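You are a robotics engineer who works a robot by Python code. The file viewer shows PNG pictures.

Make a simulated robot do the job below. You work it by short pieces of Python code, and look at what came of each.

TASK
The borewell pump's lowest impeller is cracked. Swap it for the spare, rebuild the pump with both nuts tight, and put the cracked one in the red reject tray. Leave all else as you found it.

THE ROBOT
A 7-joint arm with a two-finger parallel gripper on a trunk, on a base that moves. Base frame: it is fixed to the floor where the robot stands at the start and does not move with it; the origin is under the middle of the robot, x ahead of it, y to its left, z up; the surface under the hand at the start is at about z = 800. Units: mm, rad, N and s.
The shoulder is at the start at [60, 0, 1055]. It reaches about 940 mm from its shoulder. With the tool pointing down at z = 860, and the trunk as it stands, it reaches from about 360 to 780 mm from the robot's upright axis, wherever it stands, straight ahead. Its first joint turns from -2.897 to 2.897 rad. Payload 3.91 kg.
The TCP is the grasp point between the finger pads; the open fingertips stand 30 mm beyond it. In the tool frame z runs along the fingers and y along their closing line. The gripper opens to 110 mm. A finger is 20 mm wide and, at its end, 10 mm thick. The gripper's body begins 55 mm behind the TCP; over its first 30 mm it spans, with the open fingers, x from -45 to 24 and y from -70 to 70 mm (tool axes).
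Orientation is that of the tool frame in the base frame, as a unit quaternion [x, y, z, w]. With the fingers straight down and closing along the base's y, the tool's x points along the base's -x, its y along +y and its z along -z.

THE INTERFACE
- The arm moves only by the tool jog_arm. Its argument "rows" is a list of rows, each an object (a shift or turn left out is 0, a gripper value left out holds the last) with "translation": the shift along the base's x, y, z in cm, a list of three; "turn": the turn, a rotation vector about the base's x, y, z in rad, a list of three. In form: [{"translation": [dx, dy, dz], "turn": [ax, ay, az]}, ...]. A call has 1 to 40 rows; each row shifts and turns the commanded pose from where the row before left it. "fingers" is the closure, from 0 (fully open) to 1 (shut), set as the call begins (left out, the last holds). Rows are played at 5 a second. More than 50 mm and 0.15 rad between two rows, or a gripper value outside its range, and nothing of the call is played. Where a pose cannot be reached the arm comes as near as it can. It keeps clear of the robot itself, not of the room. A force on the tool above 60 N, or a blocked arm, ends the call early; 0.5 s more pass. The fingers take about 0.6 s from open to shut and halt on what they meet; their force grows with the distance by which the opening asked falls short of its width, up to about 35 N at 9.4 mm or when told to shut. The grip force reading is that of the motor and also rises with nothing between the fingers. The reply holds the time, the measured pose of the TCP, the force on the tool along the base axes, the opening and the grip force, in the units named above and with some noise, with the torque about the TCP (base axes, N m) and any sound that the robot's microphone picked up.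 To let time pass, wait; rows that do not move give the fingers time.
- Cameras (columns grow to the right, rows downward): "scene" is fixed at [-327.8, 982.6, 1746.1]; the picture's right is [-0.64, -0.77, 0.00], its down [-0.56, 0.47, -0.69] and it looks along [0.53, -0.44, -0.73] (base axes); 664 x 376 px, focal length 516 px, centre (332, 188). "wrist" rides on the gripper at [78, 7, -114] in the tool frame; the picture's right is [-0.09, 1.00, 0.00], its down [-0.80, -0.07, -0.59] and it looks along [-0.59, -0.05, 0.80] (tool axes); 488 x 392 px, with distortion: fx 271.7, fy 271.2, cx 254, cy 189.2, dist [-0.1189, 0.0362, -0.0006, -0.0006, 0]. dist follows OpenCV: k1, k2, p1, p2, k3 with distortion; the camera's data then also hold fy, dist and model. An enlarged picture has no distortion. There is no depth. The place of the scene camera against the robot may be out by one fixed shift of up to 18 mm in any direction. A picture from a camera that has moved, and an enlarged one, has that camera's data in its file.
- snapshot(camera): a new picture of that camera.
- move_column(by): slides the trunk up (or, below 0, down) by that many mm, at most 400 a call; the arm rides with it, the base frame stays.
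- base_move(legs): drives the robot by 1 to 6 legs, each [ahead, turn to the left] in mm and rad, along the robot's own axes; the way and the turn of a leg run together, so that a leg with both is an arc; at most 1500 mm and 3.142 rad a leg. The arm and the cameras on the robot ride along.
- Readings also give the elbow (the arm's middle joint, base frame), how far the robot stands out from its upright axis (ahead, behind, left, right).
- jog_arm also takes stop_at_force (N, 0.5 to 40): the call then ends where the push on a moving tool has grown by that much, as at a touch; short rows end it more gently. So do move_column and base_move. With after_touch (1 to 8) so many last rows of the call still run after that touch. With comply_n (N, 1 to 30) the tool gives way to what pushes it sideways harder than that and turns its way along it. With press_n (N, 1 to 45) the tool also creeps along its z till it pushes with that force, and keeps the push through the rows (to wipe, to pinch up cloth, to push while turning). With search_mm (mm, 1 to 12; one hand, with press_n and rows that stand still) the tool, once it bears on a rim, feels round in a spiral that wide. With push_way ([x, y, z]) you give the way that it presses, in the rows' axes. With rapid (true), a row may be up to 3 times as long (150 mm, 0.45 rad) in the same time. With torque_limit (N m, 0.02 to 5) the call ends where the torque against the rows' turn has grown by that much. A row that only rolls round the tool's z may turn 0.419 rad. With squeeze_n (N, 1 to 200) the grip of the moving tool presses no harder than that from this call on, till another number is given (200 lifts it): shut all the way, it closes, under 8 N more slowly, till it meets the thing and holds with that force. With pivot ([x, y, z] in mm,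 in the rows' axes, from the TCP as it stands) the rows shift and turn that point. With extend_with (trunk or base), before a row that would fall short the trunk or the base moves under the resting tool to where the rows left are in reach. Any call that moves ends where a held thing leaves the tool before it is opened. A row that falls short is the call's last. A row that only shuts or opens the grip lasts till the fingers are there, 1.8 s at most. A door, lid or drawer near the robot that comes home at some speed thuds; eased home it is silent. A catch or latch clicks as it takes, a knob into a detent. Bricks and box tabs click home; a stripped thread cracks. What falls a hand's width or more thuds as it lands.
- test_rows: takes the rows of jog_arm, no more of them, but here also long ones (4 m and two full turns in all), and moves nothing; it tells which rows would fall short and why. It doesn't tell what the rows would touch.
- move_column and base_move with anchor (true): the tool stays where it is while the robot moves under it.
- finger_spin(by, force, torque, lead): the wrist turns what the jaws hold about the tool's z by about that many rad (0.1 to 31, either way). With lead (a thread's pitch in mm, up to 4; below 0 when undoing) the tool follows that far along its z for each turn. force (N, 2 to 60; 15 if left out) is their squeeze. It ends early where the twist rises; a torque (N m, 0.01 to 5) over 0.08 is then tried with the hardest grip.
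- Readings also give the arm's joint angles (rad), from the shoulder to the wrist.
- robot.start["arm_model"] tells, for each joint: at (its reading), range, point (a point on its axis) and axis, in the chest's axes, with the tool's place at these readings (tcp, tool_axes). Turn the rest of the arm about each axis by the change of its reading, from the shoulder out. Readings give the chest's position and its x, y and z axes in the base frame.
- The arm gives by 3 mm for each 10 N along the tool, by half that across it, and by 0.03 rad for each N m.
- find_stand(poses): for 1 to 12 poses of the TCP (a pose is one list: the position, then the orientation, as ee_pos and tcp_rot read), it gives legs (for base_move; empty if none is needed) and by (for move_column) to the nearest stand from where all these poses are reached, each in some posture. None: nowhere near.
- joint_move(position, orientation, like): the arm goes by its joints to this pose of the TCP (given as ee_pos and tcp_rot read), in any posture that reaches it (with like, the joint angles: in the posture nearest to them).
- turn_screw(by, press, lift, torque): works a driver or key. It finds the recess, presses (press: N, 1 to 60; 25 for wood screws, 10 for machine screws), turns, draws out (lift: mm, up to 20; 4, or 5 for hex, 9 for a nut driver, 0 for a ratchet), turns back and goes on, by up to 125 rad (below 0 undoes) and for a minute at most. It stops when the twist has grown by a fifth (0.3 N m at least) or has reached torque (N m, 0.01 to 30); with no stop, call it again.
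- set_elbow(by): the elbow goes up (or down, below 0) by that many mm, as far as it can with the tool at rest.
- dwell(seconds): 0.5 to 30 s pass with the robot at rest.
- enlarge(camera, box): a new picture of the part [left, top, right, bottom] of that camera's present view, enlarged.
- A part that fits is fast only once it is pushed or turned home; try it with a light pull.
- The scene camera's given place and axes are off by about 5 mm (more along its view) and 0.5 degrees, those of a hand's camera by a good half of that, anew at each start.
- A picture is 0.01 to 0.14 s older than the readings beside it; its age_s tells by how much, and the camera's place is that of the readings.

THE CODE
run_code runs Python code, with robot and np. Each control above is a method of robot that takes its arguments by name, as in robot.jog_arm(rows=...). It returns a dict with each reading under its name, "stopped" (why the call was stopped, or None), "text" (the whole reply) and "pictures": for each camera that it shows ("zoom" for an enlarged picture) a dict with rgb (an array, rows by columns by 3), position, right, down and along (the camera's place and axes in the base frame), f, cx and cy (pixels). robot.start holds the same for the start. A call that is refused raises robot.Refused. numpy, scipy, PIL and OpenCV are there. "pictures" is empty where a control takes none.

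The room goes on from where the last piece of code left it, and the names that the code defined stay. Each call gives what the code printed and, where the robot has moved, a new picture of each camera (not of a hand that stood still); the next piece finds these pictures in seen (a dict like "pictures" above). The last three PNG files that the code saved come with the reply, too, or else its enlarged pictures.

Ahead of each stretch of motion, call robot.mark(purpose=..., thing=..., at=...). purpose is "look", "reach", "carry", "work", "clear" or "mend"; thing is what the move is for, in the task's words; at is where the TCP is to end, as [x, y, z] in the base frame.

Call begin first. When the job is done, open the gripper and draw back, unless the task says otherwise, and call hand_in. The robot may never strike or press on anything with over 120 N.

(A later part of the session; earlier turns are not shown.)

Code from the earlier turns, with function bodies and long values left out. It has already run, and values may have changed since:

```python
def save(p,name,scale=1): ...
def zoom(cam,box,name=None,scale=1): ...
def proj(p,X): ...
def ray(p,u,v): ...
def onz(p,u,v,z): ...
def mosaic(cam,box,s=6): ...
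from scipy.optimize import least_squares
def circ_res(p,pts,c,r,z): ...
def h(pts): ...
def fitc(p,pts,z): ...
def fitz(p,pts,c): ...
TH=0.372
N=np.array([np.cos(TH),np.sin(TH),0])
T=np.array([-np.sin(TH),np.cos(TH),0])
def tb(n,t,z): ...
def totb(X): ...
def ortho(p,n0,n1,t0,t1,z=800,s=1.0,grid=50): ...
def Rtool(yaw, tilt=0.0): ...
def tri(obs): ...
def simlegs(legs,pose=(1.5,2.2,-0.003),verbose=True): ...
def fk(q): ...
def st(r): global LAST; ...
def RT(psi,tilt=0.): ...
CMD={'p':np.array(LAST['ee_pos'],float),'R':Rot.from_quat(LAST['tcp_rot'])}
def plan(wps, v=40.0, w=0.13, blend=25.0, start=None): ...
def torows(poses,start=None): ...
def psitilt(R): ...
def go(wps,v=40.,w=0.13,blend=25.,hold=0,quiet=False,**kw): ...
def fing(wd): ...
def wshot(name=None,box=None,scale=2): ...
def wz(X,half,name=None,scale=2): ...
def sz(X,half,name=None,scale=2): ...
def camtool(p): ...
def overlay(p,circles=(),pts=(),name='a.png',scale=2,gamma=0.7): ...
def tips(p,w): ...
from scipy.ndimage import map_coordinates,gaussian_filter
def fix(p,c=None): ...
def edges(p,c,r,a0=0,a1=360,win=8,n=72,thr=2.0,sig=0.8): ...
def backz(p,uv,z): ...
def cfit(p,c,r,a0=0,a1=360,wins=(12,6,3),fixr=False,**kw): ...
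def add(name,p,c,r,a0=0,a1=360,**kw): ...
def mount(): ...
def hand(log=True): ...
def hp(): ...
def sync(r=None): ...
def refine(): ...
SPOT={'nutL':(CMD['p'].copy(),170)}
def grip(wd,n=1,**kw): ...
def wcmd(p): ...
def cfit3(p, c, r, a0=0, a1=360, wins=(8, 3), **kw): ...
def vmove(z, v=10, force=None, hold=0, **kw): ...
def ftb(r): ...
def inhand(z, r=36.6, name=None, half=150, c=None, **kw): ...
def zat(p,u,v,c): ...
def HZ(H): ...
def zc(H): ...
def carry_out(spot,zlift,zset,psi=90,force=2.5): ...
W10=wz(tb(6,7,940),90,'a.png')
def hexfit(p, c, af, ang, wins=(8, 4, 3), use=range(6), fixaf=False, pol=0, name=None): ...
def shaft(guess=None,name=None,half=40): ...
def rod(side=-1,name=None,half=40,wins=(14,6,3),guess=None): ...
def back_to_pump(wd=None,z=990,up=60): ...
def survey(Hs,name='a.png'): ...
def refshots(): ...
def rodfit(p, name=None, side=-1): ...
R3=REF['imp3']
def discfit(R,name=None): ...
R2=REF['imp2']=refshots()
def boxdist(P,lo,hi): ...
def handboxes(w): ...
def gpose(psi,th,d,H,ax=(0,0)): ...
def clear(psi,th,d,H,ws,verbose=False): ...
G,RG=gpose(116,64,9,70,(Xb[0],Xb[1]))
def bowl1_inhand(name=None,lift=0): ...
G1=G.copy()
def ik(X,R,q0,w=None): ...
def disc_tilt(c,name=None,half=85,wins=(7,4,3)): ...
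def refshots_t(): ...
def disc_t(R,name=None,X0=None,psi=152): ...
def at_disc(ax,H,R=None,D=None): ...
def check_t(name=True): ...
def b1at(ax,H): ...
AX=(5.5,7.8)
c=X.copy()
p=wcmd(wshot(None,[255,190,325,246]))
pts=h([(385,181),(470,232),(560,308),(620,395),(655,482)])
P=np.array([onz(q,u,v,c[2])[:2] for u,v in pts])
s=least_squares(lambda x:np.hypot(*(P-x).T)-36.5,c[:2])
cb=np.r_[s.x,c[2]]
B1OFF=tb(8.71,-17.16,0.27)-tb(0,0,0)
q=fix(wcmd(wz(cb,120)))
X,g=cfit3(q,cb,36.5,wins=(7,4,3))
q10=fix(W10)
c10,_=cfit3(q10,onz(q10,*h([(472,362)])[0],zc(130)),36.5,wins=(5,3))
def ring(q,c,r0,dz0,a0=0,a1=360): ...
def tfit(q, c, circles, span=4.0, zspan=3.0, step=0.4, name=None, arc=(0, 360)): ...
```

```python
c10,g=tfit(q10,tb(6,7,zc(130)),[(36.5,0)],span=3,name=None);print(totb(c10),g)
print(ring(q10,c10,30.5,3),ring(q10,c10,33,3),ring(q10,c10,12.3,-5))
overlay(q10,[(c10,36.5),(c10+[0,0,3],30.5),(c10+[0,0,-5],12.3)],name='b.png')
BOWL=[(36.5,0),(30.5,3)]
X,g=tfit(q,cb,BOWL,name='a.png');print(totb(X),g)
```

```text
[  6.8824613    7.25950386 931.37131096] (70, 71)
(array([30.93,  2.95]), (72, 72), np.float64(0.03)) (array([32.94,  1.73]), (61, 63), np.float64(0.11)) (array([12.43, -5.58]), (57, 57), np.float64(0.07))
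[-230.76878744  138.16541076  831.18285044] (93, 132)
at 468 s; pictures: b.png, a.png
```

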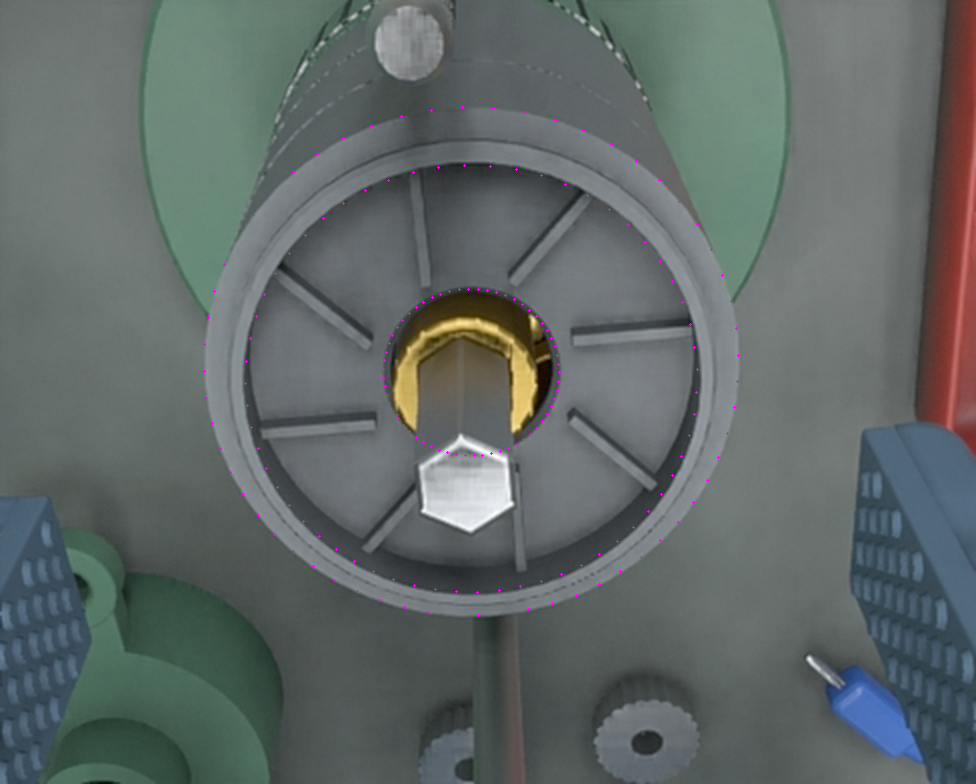

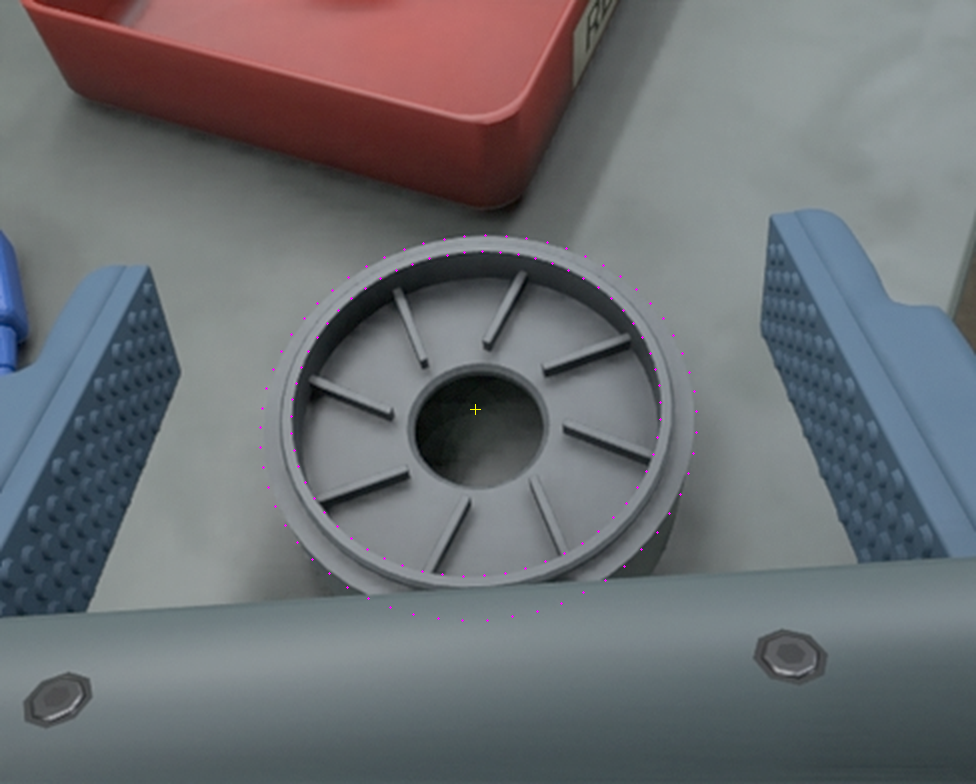

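```python
BOWL=[(36.5,0),(30.95,2.95),(12.45,-5.55)]
X,g=tfit(q,cb,BOWL);print(totb(X),g)
hG=RG.apply([0,0,1]);hG[2]=0;hG/=np.linalg.norm(hG)
r=go([(X-B1OFF+1.2*hG+[0,0,0.3],RG)],v=8,hold=1)
r=grip(0,4);print(ftb(r))
def bowl1_inhand(name=None):
    c=CMD['p']+B1OFF
    q=fix(wcmd(wz(c,120)));X,g=tfit(q,c,BOWL,name=name);d=X-CMD['p'];print('   bowl from TCP',np.round([d@N,d@T,d[2]],2),g);return d
B1OFF=bowl1_inhand()
robot.mark(purpose='carry',thing='lowest bowl',at=G1.tolist())
r=vmove(CMD['p'][2]+30,v=4,hold=1)
d=bowl1_inhand('a.png')
```

```text
[-230.12439237  137.13559003  829.34620716] (185, 195)
t 469.7 stop None | tb [-237.3  154.3  828.2] F [-1.2, 0.3, -0.3] M [-0.01, -0.02, -0.01] w 90.2 ff 0.0
   q [-0.761, 0.934, 0.194, 2.04, -1.114, 1.332, -0.099] base [-204.2, 463.3, 0.386]
   > joints allow a turn about the tool's z of: [4.887, -2.967]
   err [ 1.   1.1 -1.2] psi,tilt,roll [115.99  64.    -0.15] F tb [-1.   0.7 -0.3]
t 470.9 stop None | tb [-237.2  153.6  827.4] F [-0.3, -0.5, 0.2] M [0.01, 0.01, 0.02] w 71.8 ff 34.6
   q [-0.761, 0.934, 0.192, 2.04, -1.115, 1.332, -0.099] base [-204.2, 463.3, 0.386]
   > mean force: [-0.21, -0.27, 0.46]
   > joints allow a turn about the tool's z of: [4.887, -2.967]
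[-0.3 -0.2  0.5]
   bowl from TCP [  7.84 -15.4    0.19] (195, 205)
t 473.0 stop None | tb [-236.4  153.6  858.1] F [-0.4, -0.4, 0.6] M [-0.02, 0.0, -0.01] w 71.8 ff 35.0
   q [-0.754, 0.857, 0.202, 2.068, -1.093, 1.354, -0.145] base [-204.2, 463.3, 0.386]
   > joints allow a turn about the tool's z of: [4.887, -2.967]
   cmd [-238.31  153.22  859.38] F tb [-0.5 -0.2  0.6]
   bowl from TCP [  7.81 -15.35   0.25] (203, 210)
at 473 s; pictures: scene, wrist, a.png
```

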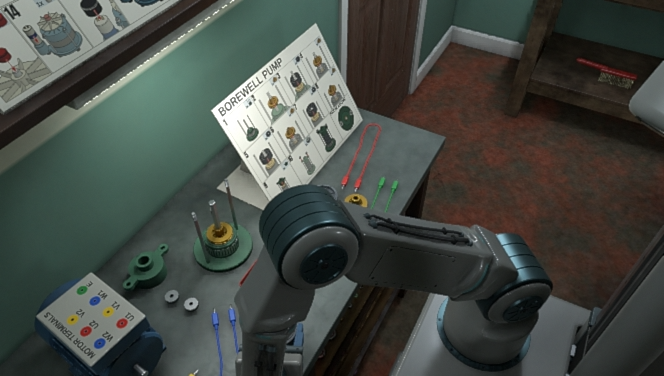

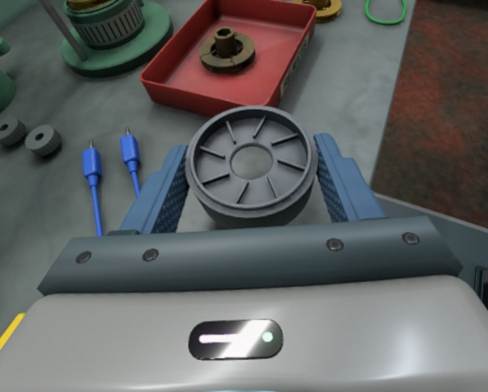

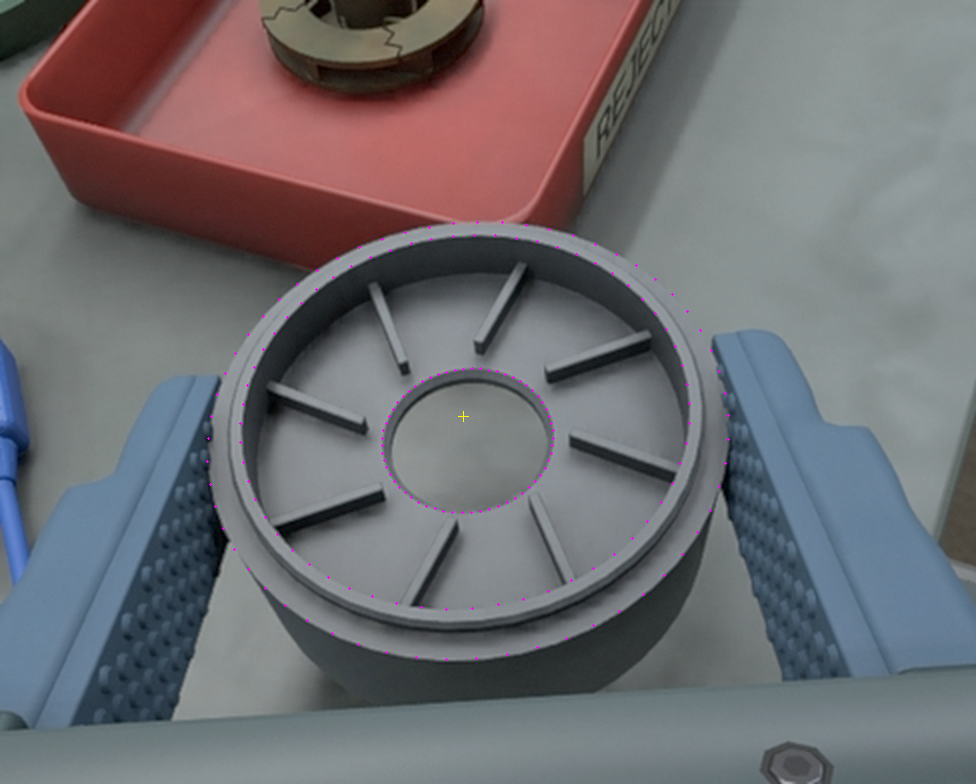

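```python
B1OFF=d
r=go([(CMD['p']+[0,0,120],RG),(b1at((-60,45),220),RG),(b1at(AX,218),RG),(b1at(AX,186),RG)],v=28,blend=20,hold=2)
assert not r['stopped']
d=bowl1_inhand('a.png')
a=rodfit(wcmd(wz(tb(5,-45,zc(179)),40)),'b.png');print(a,totb(CMD['p']+d))
```

```text
t 476.9 stop None | tb [ -1.5  23.4 986.5] F [0.1, 0.1, -0.8] M [-0.01, 0.02, 0.01] w 71.8 ff 34.6
   q [-0.36, 0.709, 0.054, 1.733, -1.318, 1.232, -0.756] base [-204.2, 463.3, 0.386]
   > mean force: [0.15, 0.38, -0.5]
   > joints allow a turn about the tool's z of: [3.84, -2.269]
   err [ 0.8  0.3 -0.6] psi,tilt,roll [115.99  64.    -0.15] F tb [ 0.1  0.1 -0.8]
   bowl from TCP [  7.84 -15.39   0.21] (196, 207)
(array([  5.95206341, -45.36433298, 980.4       ]), np.float64(3.0003223348938297), (72, 72)) [  5.5266746    7.76385996 987.35246168]
at 477 s; pictures: scene, wrist, a.png, b.png
```

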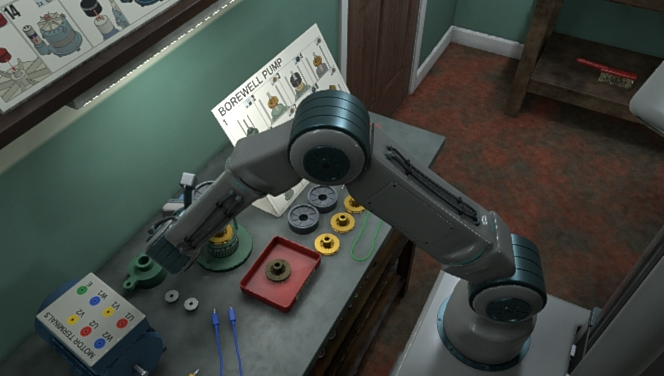

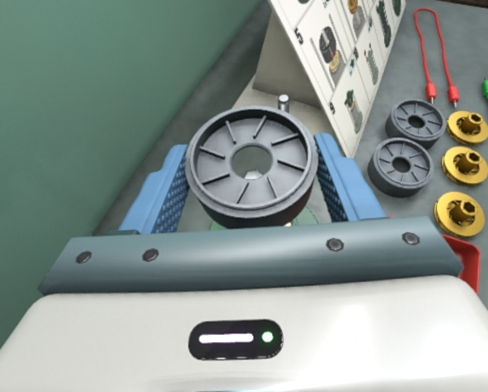

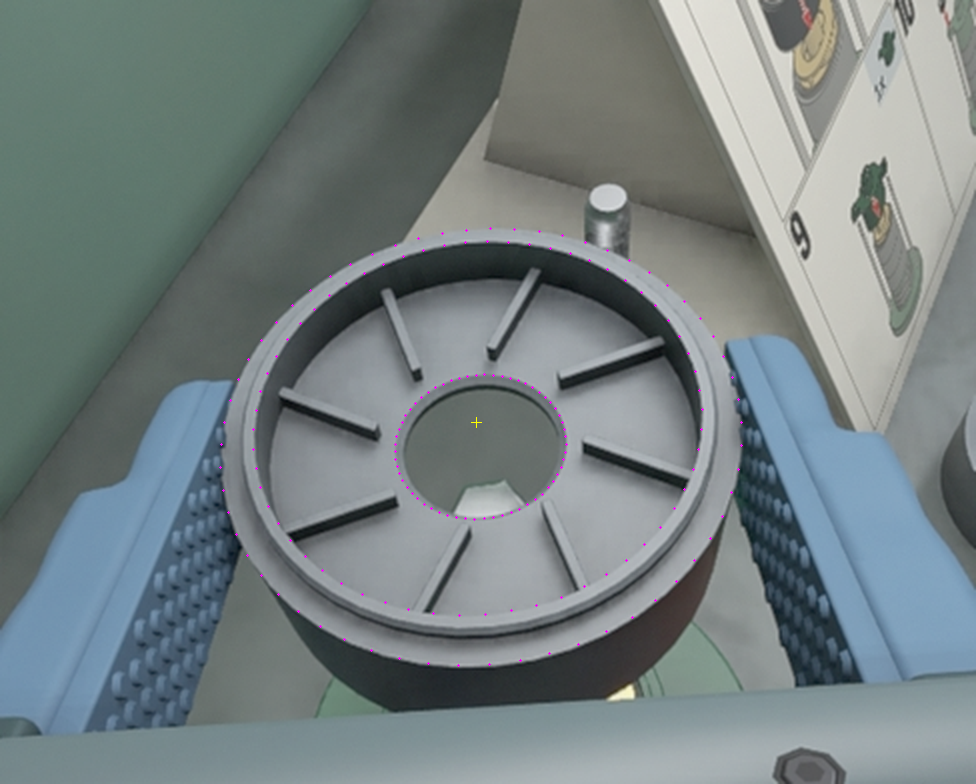

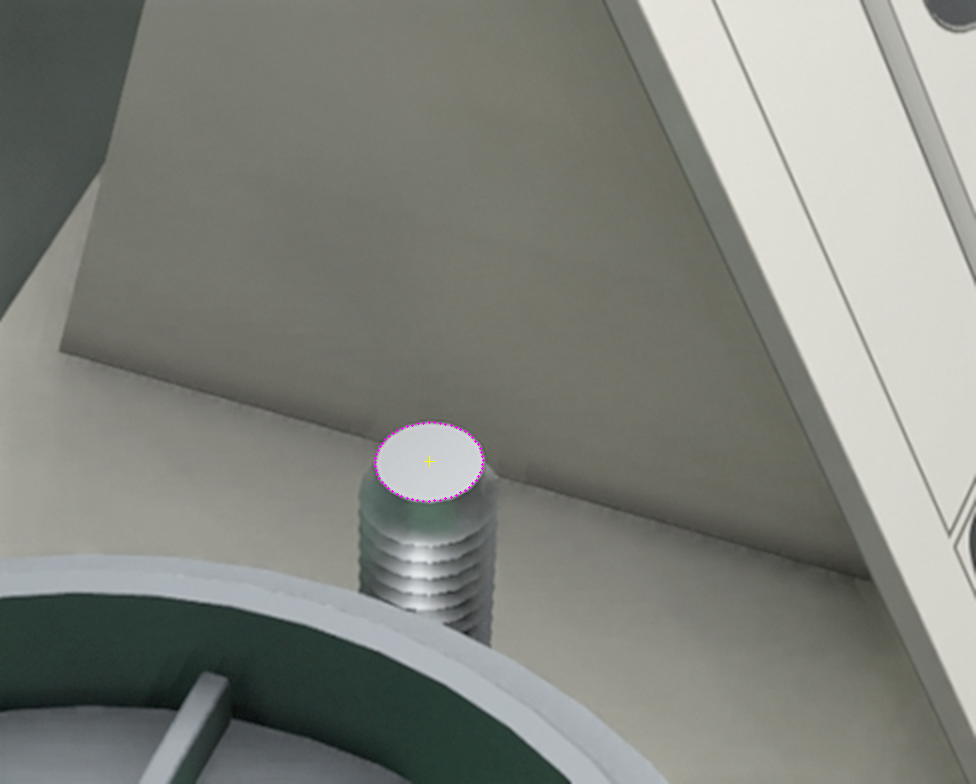

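```python
robot.mark(purpose='work',thing='lowest bowl onto the pump',at=b1at(AX,78).tolist())
r=vmove(b1at(AX,120)[2],v=14)
r=vmove(b1at(AX,85)[2],v=5,force=4,hold=1)
d=bowl1_inhand('a.png');Xb=CMD['p']+d;print(totb(Xb))
q=fix(wcmd(wz(Xb-[0,0,6],45)));save(q,'b.png',2)
C,af,a=shaft((5.5,7.8),'c.png')
```

```text
t 478.7 stop None | tb [-6.000e-01  2.380e+01  9.189e+02] F [0.2, 0.8, -0.4] M [-0.02, 0.02, 0.01] w 71.8 ff 35.1
   q [-0.375, 0.84, 0.033, 1.724, -1.358, 1.192, -0.632] base [-204.2, 463.3, 0.386]
   > joints allow a turn about the tool's z of: [3.665, -2.269]
   cmd [ -2.31  23.15 921.15] F tb [ 0.5  0.7 -0.4]
t 480.9 stop None | tb [ -1.9  24.7 886.7] F [0.1, 0.6, 0.0] M [0.01, 0.01, -0.03] w 71.8 ff 35.1
   q [-0.382, 0.908, 0.024, 1.709, -1.375, 1.176, -0.578] base [-204.2, 463.3, 0.386]
   > joints allow a turn about the tool's z of: [3.665, -2.443]
   cmd [ -2.31  23.15 886.15] F tb [0.3 0.5 0. ]
   bowl from TCP [  7.85 -15.39   0.18] (164, 180)
[  5.53973249   7.75457539 886.32507313]
   shaft [  5.27   7.59 960.9 ] af 12.04 angle -0.1 (45, 52)
at 481 s; pictures: scene, wrist, a.png, b.png, c.png
```

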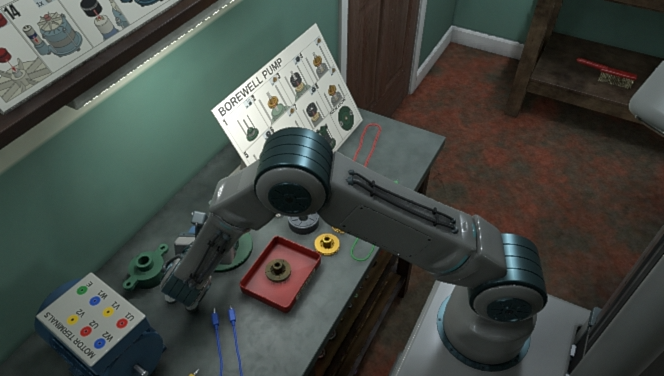

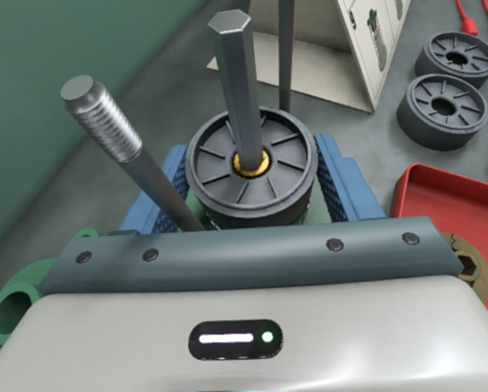

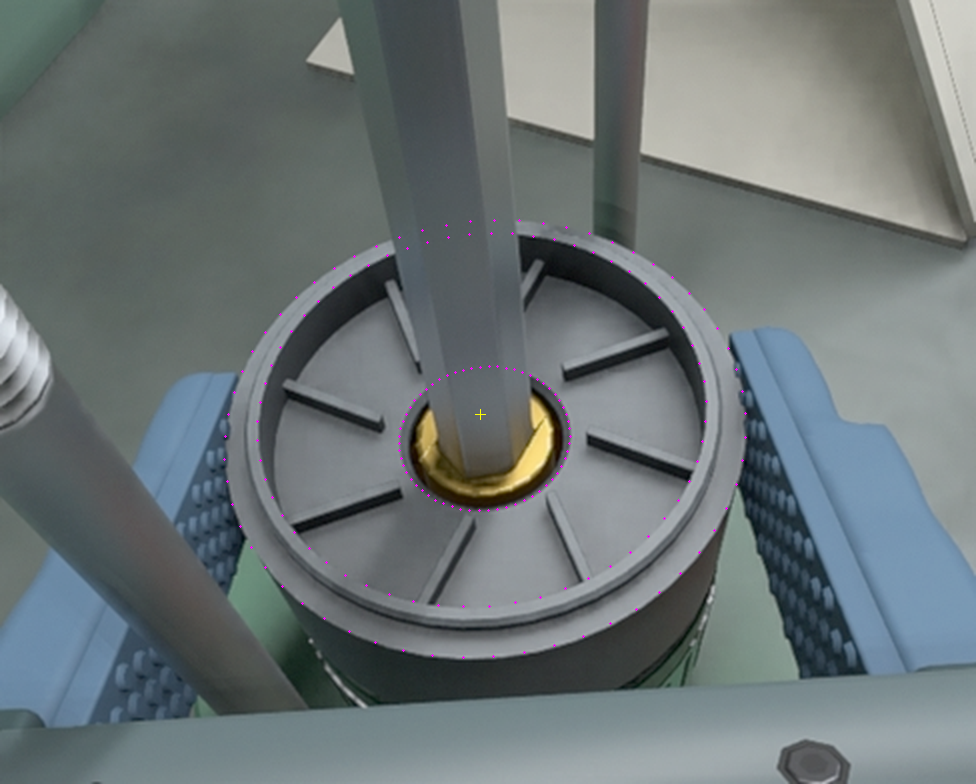

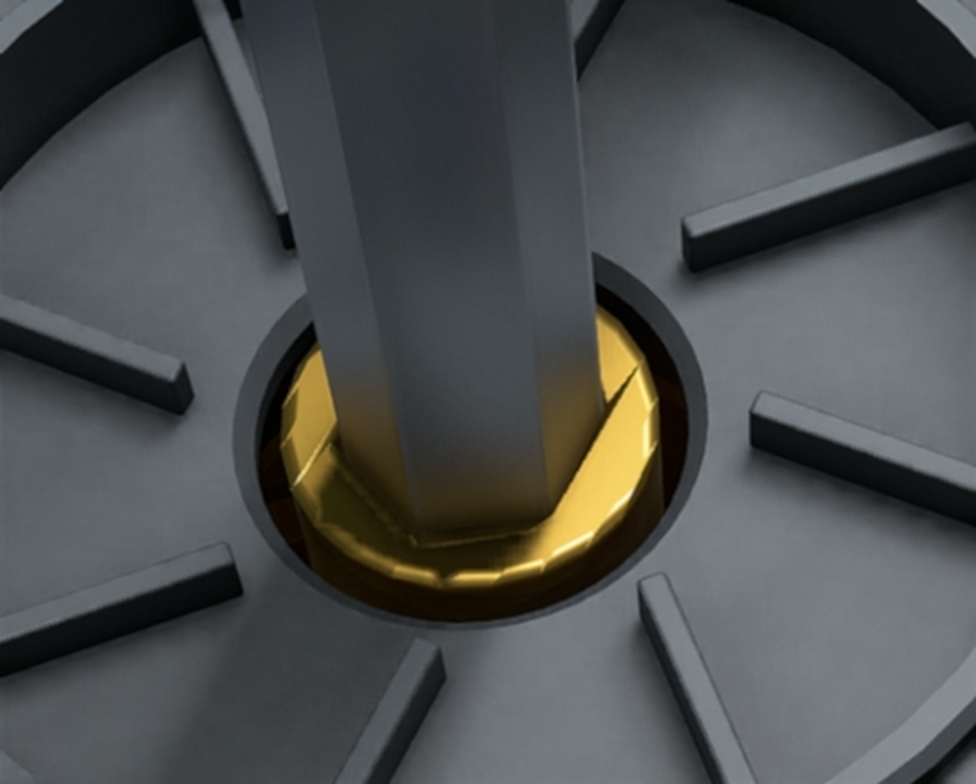

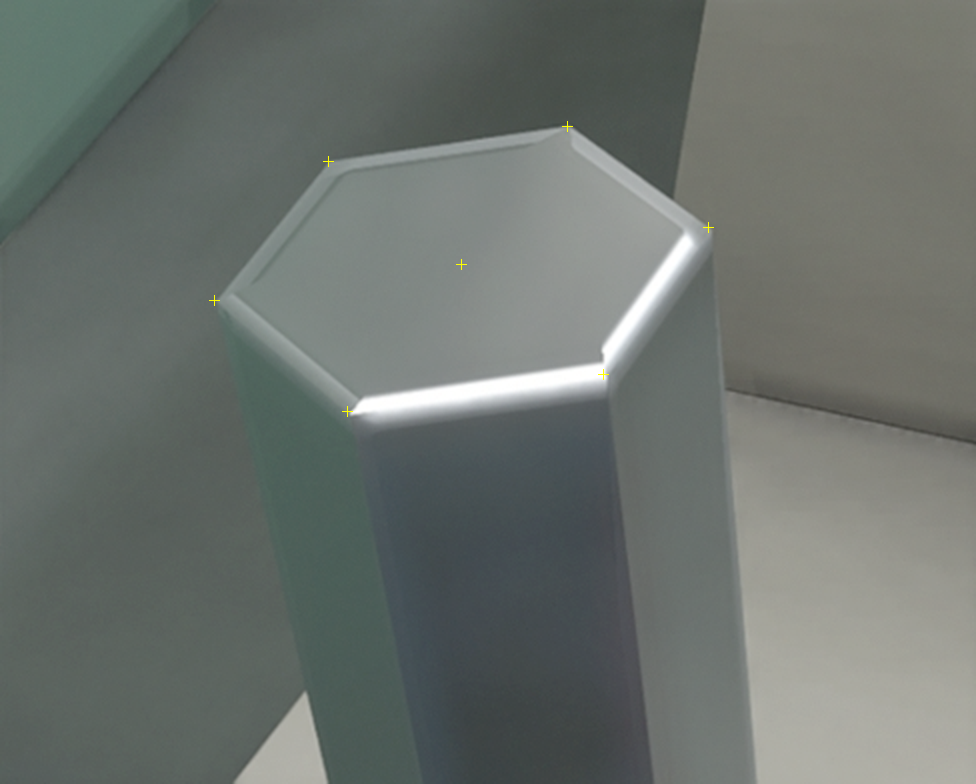

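```python
z0=CMD['p'][2]
r=vmove(z0-11,v=1.3,force=5)
print('went',z0-CMD['p'][2])
d=bowl1_inhand('a.png');Xb=CMD['p']+d;print(totb(Xb))
```

```text
t 483.1 stop stopped in row 9: the force on the tool changed by as much as was asked; the commanded pose now lies on the row's line, as far along as the tool got | tb [-4.000e-01  2.390e+01  8.803e+02] F [-0.4, -1.1, 0.4] M [0.06, 0.02, 0.0] w 71.8 ff 34.8
   q [-0.384, 0.922, 0.021, 1.703, -1.379, 1.173, -0.567] base [-204.2, 463.3, 0.386]
   > joints allow a turn about the tool's z of: [5.236, -2.443]
   > stopped in row 9: the force on the tool changed by as much as was asked; the commanded pose now lies on the row's line, as far along as the tool got
   cmd [ -2.31  23.15 879.78] F tb [-0.8 -0.9  0.4]
went 6.364429515140728
   bowl from TCP [  7.79 -15.41   0.11] (173, 183)
[  5.4800449    7.73679552 879.89512723]
at 483 s; pictures: scene, wrist, a.png
```

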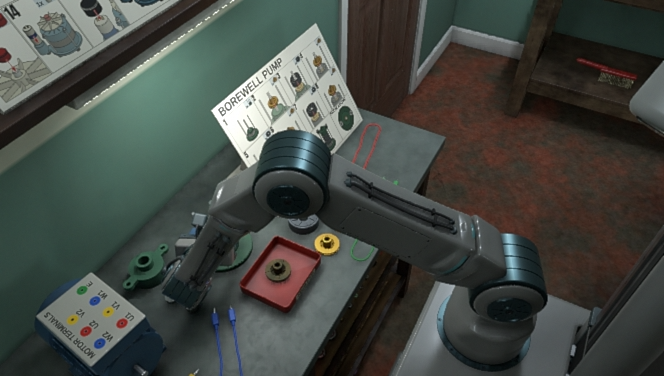

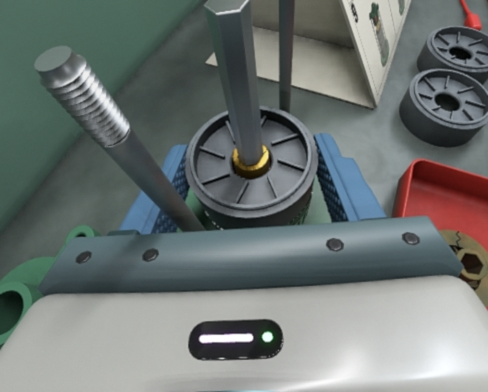

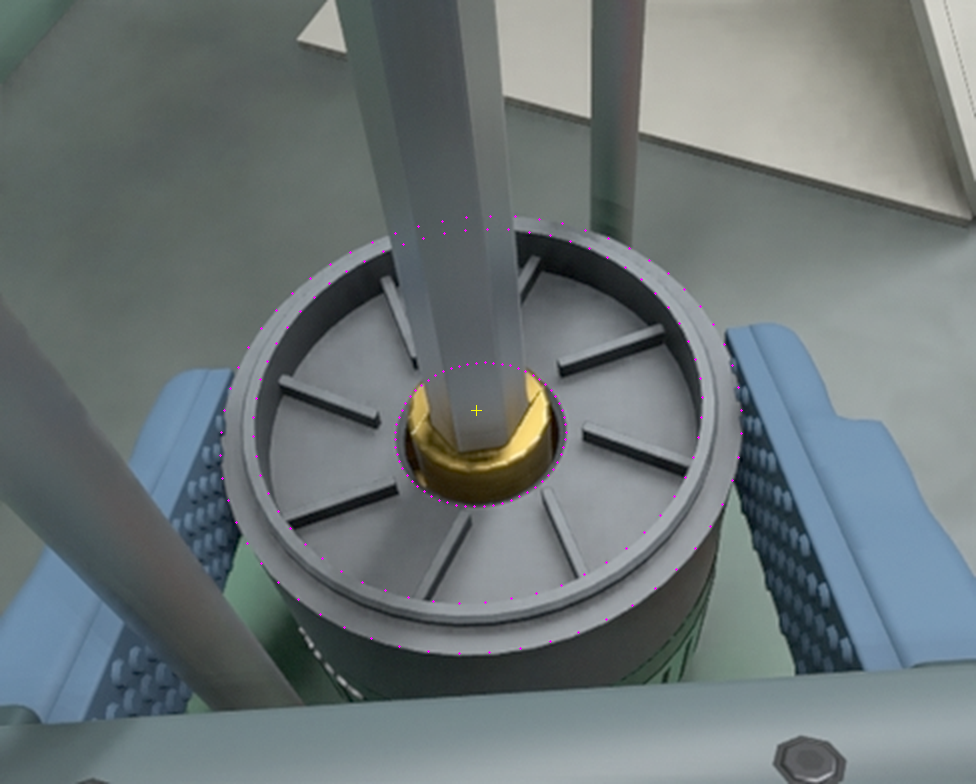

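```python
robot.mark(purpose='clear',thing='lowest bowl',at=(CMD['p']+[0,0,140]).tolist())
grip(86)
r=go([(CMD['p']+[0,0,135],RG)],v=28)
P=SPOT['imp2'][0]
robot.mark(purpose='reach',thing='second impeller',at=P.tolist())
r=go([(tb(-130,-30,1000),RT(103,30)),(P+[0,0,90],RT(90)),(P+[0,0,28],RT(90))],v=38,w=0.11,blend=25,hold=2,fingers=fing(34))
DISC=[(28,0),(16.9,0)]
def find_imp(P,name='a.png'):
    c=P.copy();c[2]=zc(10);q=fix(wcmd(wz(c,75)));X,g=tfit(q,c,DISC,name=name);print('   impeller',totb(X).round(2),g);return X
X=find_imp(P)
sz(tb(0,0,870),32,'b.png');
```

```text
t 483.7 stop None | tb [ -1.   23.5 879.1] F [-0.4, -0.2, 0.9] M [-0.03, -0.02, 0.0] w 85.6 ff 0.0
   q [-0.382, 0.922, 0.021, 1.703, -1.379, 1.173, -0.569] base [-204.2, 463.3, 0.386]
   > mean force: [-0.14, -0.11, -0.02]
   > joints allow a turn about the tool's z of: [5.236, -2.443]
t 485.5 stop None | tb [  -1.8   23.5 1014.5] F [-0.4, -0.2, 0.4] M [0.0, -0.01, 0.01] w 85.6 ff 0.1
   q [-0.374, 0.66, 0.037, 1.724, -1.288, 1.237, -0.819] base [-204.2, 463.3, 0.386]
   > joints allow a turn about the tool's z of: [3.84, -2.094]
   err [ 0.5  0.3 -0.3] psi,tilt,roll [116.06  63.81  -0.12] F tb [-0.4 -0.   0.4]
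t 488.9 stop None | tb [-195.7 -113.1  873.1] F [1.5, 0.1, 0.1] M [-0.04, -0.02, 0.03] w 33.9 ff 0.1
   q [0.419, 0.466, 0.195, 2.251, -0.204, 0.44, -1.613] base [-204.2, 463.3, 0.386]
   > mean force: [-0.12, 0.35, -0.08]
   > joints allow a turn about the tool's z of: [5.934, -2.269]
   err [ 1.3 -0.1 -0.9] psi,tilt,roll [ 8.988e+01 -6.000e-02  9.000e-02] F tb [ 1.4 -0.5  0.1]
   impeller [-196.94 -113.92  811.61] (117, 126)
at 489 s; pictures: scene, wrist, a.png, b.png
```

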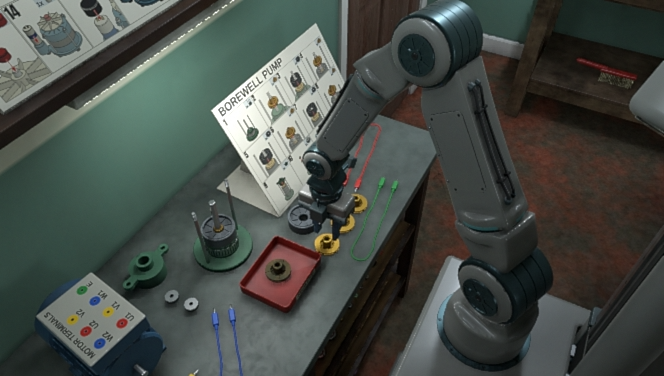

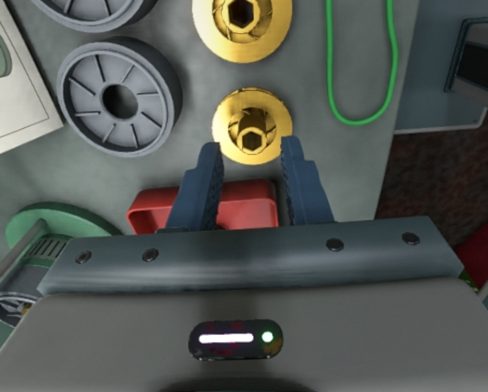

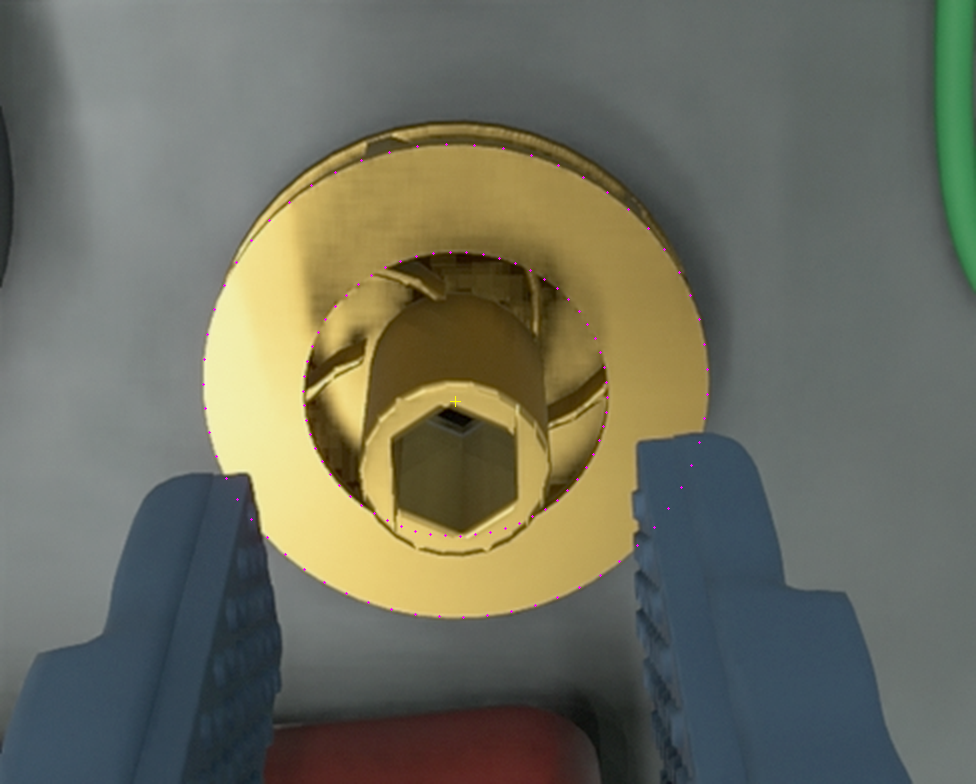

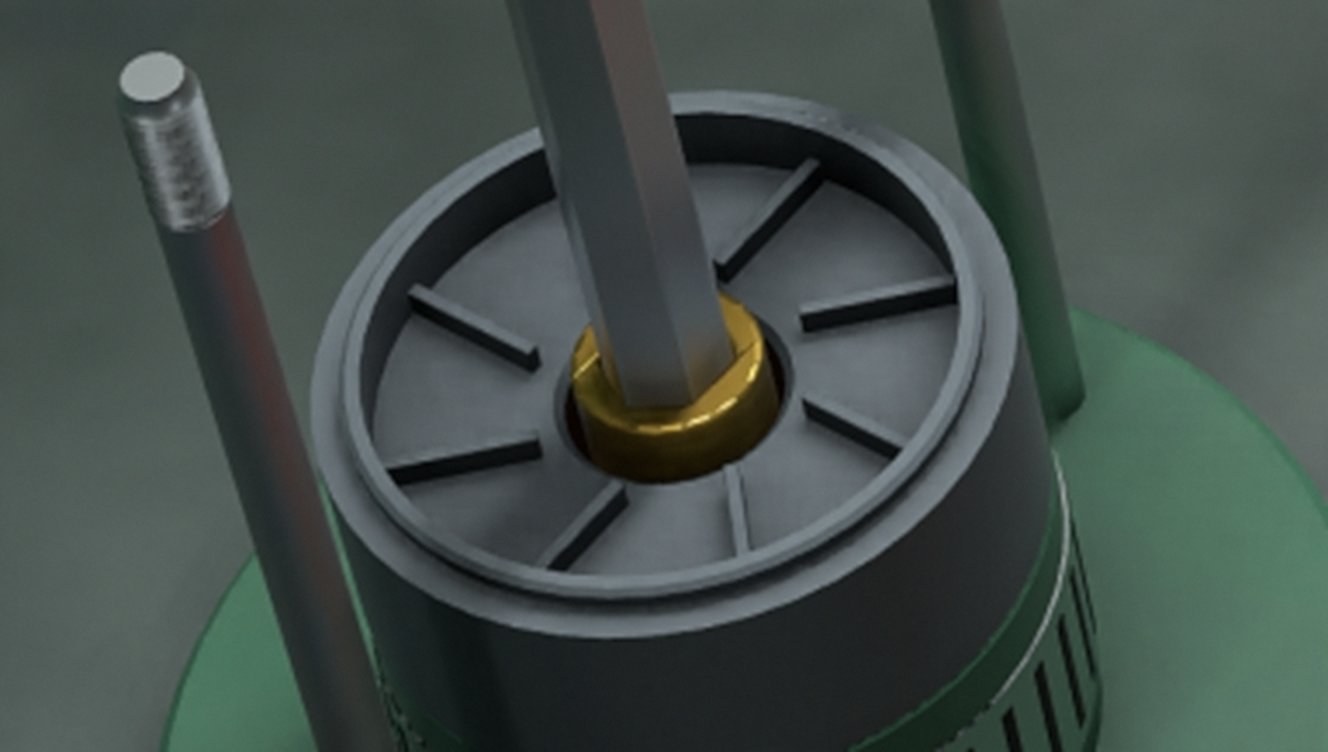

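```python
def imp_inhand(name=None):
    c=CMD['p']+[0,0,-35];q=fix(wcmd(wshot(None,[190,95,310,192])))
    R=dict(disc=wcmd(wshot(None,[190,95,310,192])),cmd=CMD['p'].copy());d,g=discfit(R,name);print('   in hand',d.round(2),g);return d
def pick_imp(X,thing,Hseat):
    r=go([(X+[0,0,35]-0.2*N,RT(90))],v=8)
    robot.mark(purpose='carry',thing=thing,at=tb(5.7,7,HZ(Hseat+13)).tolist())
    r=grip(0,4)
    r=vmove(CMD['p'][2]+24,v=4)
    assert not r['stopped']
    d=imp_inhand()
    tg=lambda n,t,H: tb(n-d[0],t-d[1],zc(H)-d[2])
    r=go([(CMD['p']+[0,0,90],RT(90)),(tg(-60,-10,205),RT(90)),(tg(5.7,7,203),RT(90)),(tg(5.7,7,176),RT(90))],v=32,blend=20,hold=3)
    assert not r['stopped']
def imp_offset(names=(None,None)):
    d=imp_inhand(names[0]);rd=rodfit(wcmd(wz(tb(6,-46,zc(179)),40)),names[1])
    disc=totb(CMD['p'])+d;off=disc[:2]-(rd[0][:2]+[-0.18,52.67])
    hs=hexfit(fix(wcmd(wshot(None,[210,130,292,196]))),tb(*disc)+[0,0,16],13.2,0,wins=(10,5,3))
    print('   rod',rd[0].round(2),round(rd[1],2),rd[2],'offset',off.round(2),'hex',round(hs[2],1),hs[3],'hub-disc',(totb(hs[0])-disc).round(2));return off
pick_imp(X,'second impeller',78)
off=imp_offset(('a.png','b.png'))
```

```text
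t 490.3 stop None | tb [-195.8 -112.8  845.8] F [0.3, 0.3, 0.3] M [0.0, 0.03, 0.0] w 33.9 ff 0.0
   q [0.394, 0.534, 0.166, 2.255, -0.234, 0.368, -1.588] base [-204.2, 463.3, 0.386]
   > joints allow a turn about the tool's z of: [5.934, -2.269]
   err [ 1.3  1.1 -0.8] psi,tilt,roll [89.97  0.   -0.  ] F tb [0.4 0.2 0.3]
t 491.5 stop None | tb [-196.2 -113.5  846.6] F [0.4, -0.5, 0.4] M [-0.03, 0.07, -0.01] w 18.6 ff 35.1
   q [0.396, 0.532, 0.168, 2.253, -0.234, 0.372, -1.588] base [-204.2, 463.3, 0.386]
   > mean force: [0.35, -0.08, 0.7]
   > joints allow a turn about the tool's z of: [5.934, -2.269]
t 493.6 stop None | tb [-196.2 -113.6  870.8] F [0.1, -0.1, -0.6] M [-0.06, -0.02, 0.03] w 18.6 ff 35.1
   q [0.422, 0.471, 0.197, 2.253, -0.211, 0.435, -1.607] base [-204.2, 463.3, 0.386]
   > joints allow a turn about the tool's z of: [5.934, -2.269]
   cmd [-197.14 -113.92  870.61] F tb [ 0.1 -0.1 -0.6]
Traceback (most recent call last):
  File "code84", line 20, in <module>
    pick_imp(X,'second impeller',78)
    ~~~~~~~~^^^^^^^^^^^^^^^^^^^^^^^^
  File "code84", line 11, in pick_imp
    d=imp_inhand()
  File "code84", line 4, in imp_inhand
    R=dict(disc=wcmd(wshot(None,[190,95,310,192])),cmd=CMD['p'].copy());d,g=discfit(R,name);print('   in hand',d.round(2),g);return d
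                                                                            ~~~~~~~^^^^^^^^
  File "code45", line 18, in discfit
    uv=np.vstack([edges(q,X0,28,a0,a1,win=7,n=20) for a0,a1 in((72,108),(-35,5),(175,215))])
ValueError: all the input array dimensions except for the concatenation axis must match exactly, but along dimension 1, the array at index 0 has size 0 and the array at index 1 has size 2
at 494 s; pictures: scene, wrist, 495_zoom.png, 496_zoom.png
```

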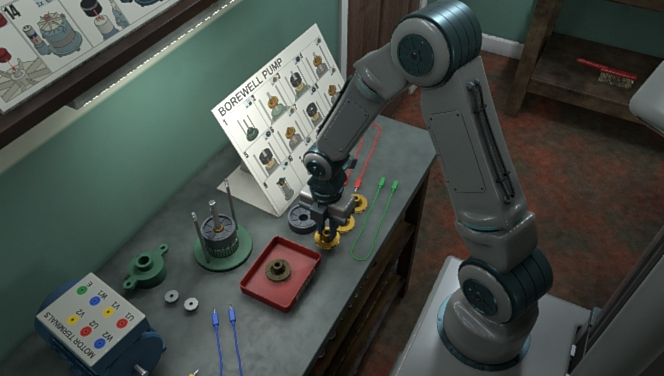

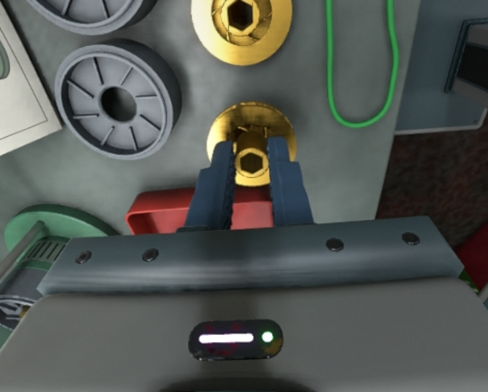

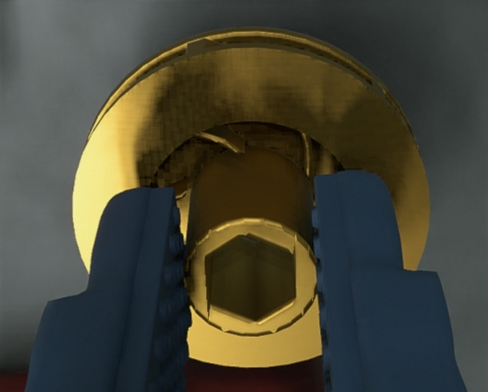

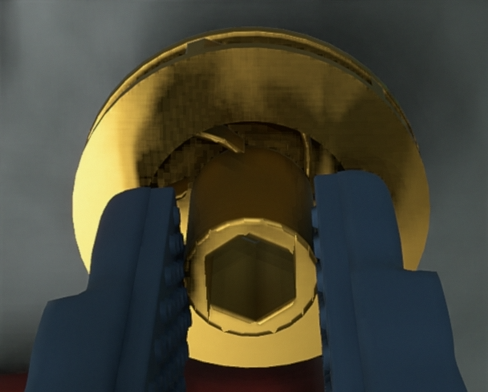

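```python
def discfit(R,name=None):
    q=fix(R['disc']);X0=R['cmd']+[0,0,-35.3]
    for win in(14,6,4):
        uv=np.vstack([edges(q,X0,28,a0,a1,win=win,n=20).reshape(-1,2) for a0,a1 in((72,108),(-35,5),(175,215))])
        P=backz(q,uv,X0[2])[:,:2];s=least_squares(lambda x:np.hypot(*(P-x[:2]).T)-x[2],[*X0[:2],28],loss='cauchy',f_scale=.15)
        X0=q['position']+(np.r_[s.x[:2],X0[2]]-q['position'])*28/s.x[2]
    if name: overlay(q,[(X0,28)],[X0],name)
    d=X0-R['cmd'];return np.array([d@N,d@T,d[2]]),(int((abs(s.fun)<.25).sum()),len(uv))
print(discfit(R2),discfit(R3))
def imp_inhand(name=None):
    R=dict(disc=wcmd(wshot(None,[185,94,315,199])),cmd=CMD['p'].copy());d,g=discfit(R,name);print('   in hand',d.round(2),g);return d
def imp_over():
    d=imp_inhand()
    assert abs(d[0])<1 and abs(d[1])<3 and abs(d[2]+35)<2.5
    tg=lambda n,t,H: tb(n-d[0],t-d[1],zc(H)-d[2])
    r=go([(CMD['p']+[0,0,90],RT(90)),(tg(-60,-10,205),RT(90)),(tg(5.7,7,203),RT(90)),(tg(5.7,7,176),RT(90))],v=32,blend=20,hold=3)
    assert not r['stopped']
def pick_imp(X,thing,Hseat):
    r=go([(X+[0,0,35]-0.2*N,RT(90))],v=8)
    robot.mark(purpose='carry',thing=thing,at=tb(5.7,7,HZ(Hseat+13)).tolist())
    r=grip(0,4)
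    r=vmove(CMD['p'][2]+24,v=4)
    assert not r['stopped']
    imp_over()
imp_over()
off=imp_offset(('a.png','b.png'))
```

```text
(array([  0.24011896,  -0.2605628 , -35.54414505]), (57, 59)) (array([  0.15259625,   1.06550286, -34.75102726]), (57, 58))
   in hand [  0.23   0.2  -36.34] (55, 59)
t 497.0 stop None | tb [   6.2    6.3 1014.4] F [0.5, -0.5, -0.5] M [-0.01, 0.0, 0.05] w 18.6 ff 34.8
   q [0.168, 0.623, 0.312, 1.443, -0.202, 1.105, -1.374] base [-204.2, 463.3, 0.386]
   > mean force: [0.24, 0.13, -1.35]
   > joints allow a turn about the tool's z of: [5.236, -2.094]
   err [ 0.7 -0.5  0.7] psi,tilt,roll [89.88  0.   -0.  ] F tb [ 0.3 -0.6 -0.5]
   in hand [  0.22   0.24 -36.44] (58, 59)
   rod [  5.46 -45.92 980.4 ] 2.95 (72, 72) offset [0.41 0.29] hex 0.3 (40, 41) hub-disc [ 0.03  0.2  16.  ]
at 497 s; pictures: scene, wrist, a.png, b.png
```

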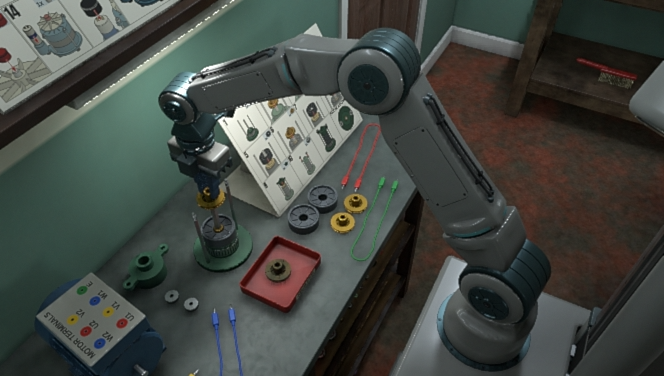

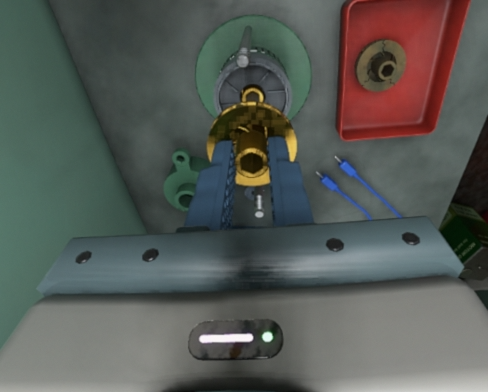

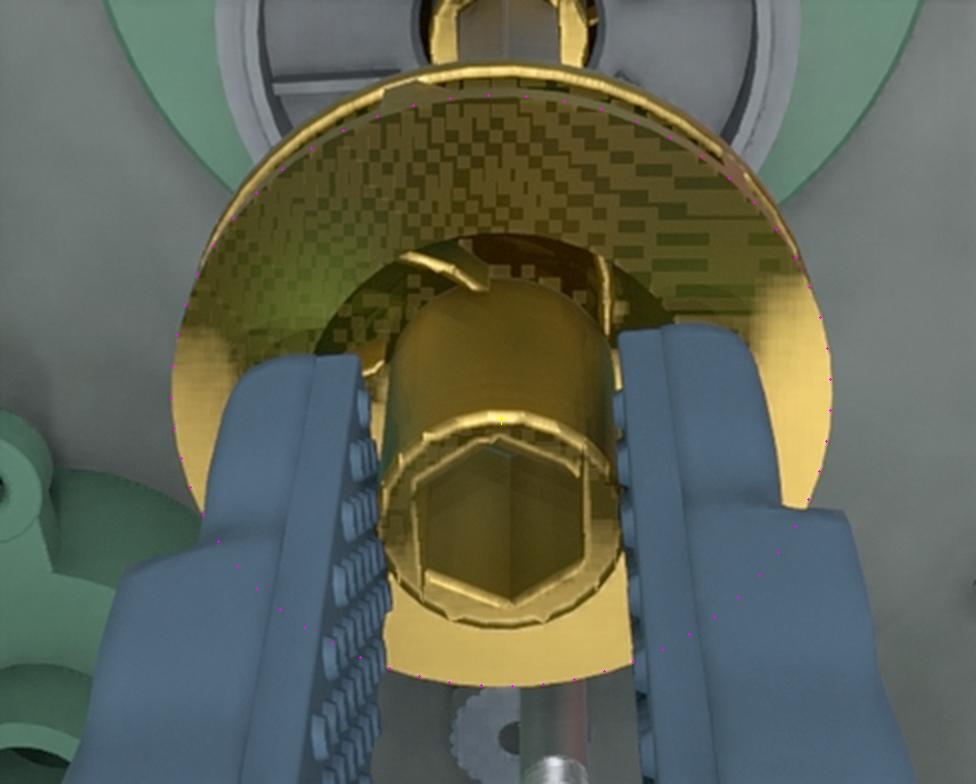

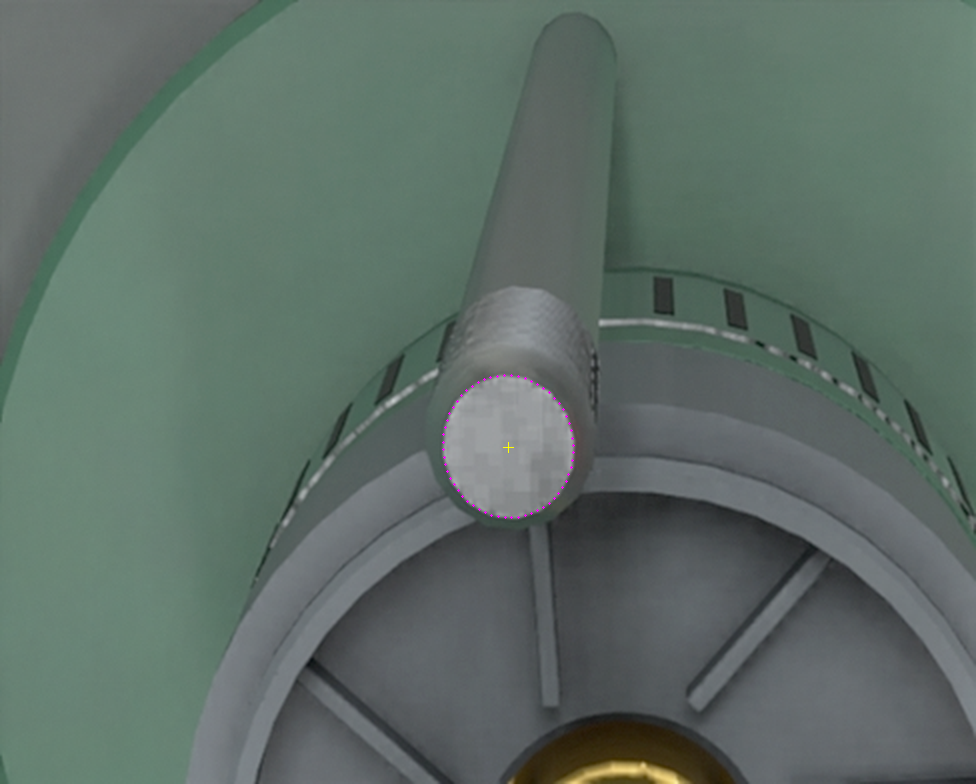

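```python
def insert_imp(off,Hseat,thing):
    z0=CMD['p'][2];total=176-(Hseat+10)
    robot.mark(purpose='work',thing=thing+' onto the shaft',at=(CMD['p']-[0,0,total]).tolist())
    keep=CMD['p']-off[0]*N-off[1]*T
    r=go([(keep-[0,0,3],None),(keep-[0,0,14],None)],v=1.8,blend=1,stop_at_force=4)
    if r['stopped']: print('touched after',z0-CMD['p'][2]);return False
    r=vmove(z0-total+6,v=5,force=8)
    if r['stopped']: print('bound after',z0-CMD['p'][2]);return False
    r=vmove(z0-total-5,v=1.6,force=4);print('went',z0-CMD['p'][2],'of',total)
    return bool(r['stopped']) and abs(z0-CMD['p'][2]-total)<2.5
ok=insert_imp(off,78,'second impeller');print(ok)
wz(CMD['p']-[0,0,35],90,'a.png');
```

```text
t 499.5 stop None | tb [  6.1   6.5 999.3] F [-0.1, -0.1, -0.4] M [-0.04, 0.01, 0.01] w 18.6 ff 34.9
   q [0.164, 0.639, 0.309, 1.463, -0.208, 1.073, -1.367] base [-204.2, 463.3, 0.386]
   > joints allow a turn about the tool's z of: [5.236, -2.094]
   err [ 1.   0.  -0.4] psi,tilt,roll [89.88  0.   -0.  ] F tb [-0.1 -0.1 -0.4]
t 503.2 stop None | tb [  6.2   6.7 932.4] F [0.6, -0.9, -0.7] M [-0.01, 0.0, 0.02] w 18.6 ff 34.9
   q [0.154, 0.723, 0.288, 1.524, -0.237, 0.929, -1.346] base [-204.2, 463.3, 0.388]
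   > joints allow a turn about the tool's z of: [5.236, -2.094]
   cmd [  5.06   6.51 931.74] F tb [ 0.2 -1.1 -0.7]
t 505.4 stop stopped in row 9: the force on the tool changed by as much as was asked; the commanded pose now lies on the row's line, as far along as the tool got | tb [  5.5   7.7 925.8] F [0.4, 0.0, 0.8] M [-0.01, 0.03, -0.02] w 18.6 ff 35.3
   q [0.15, 0.733, 0.286, 1.527, -0.241, 0.916, -1.342] base [-204.2, 463.3, 0.386]
   > joints allow a turn about the tool's z of: [5.236, -2.094]
   > stopped in row 9: the force on the tool changed by as much as was asked; the commanded pose now lies on the row's line, as far along as the tool got
   cmd [  5.06   6.51 925.81] F tb [ 0.4 -0.1  0.8]
went 87.93611684281382 of 88
True
at 505 s; pictures: scene, wrist, a.png
```

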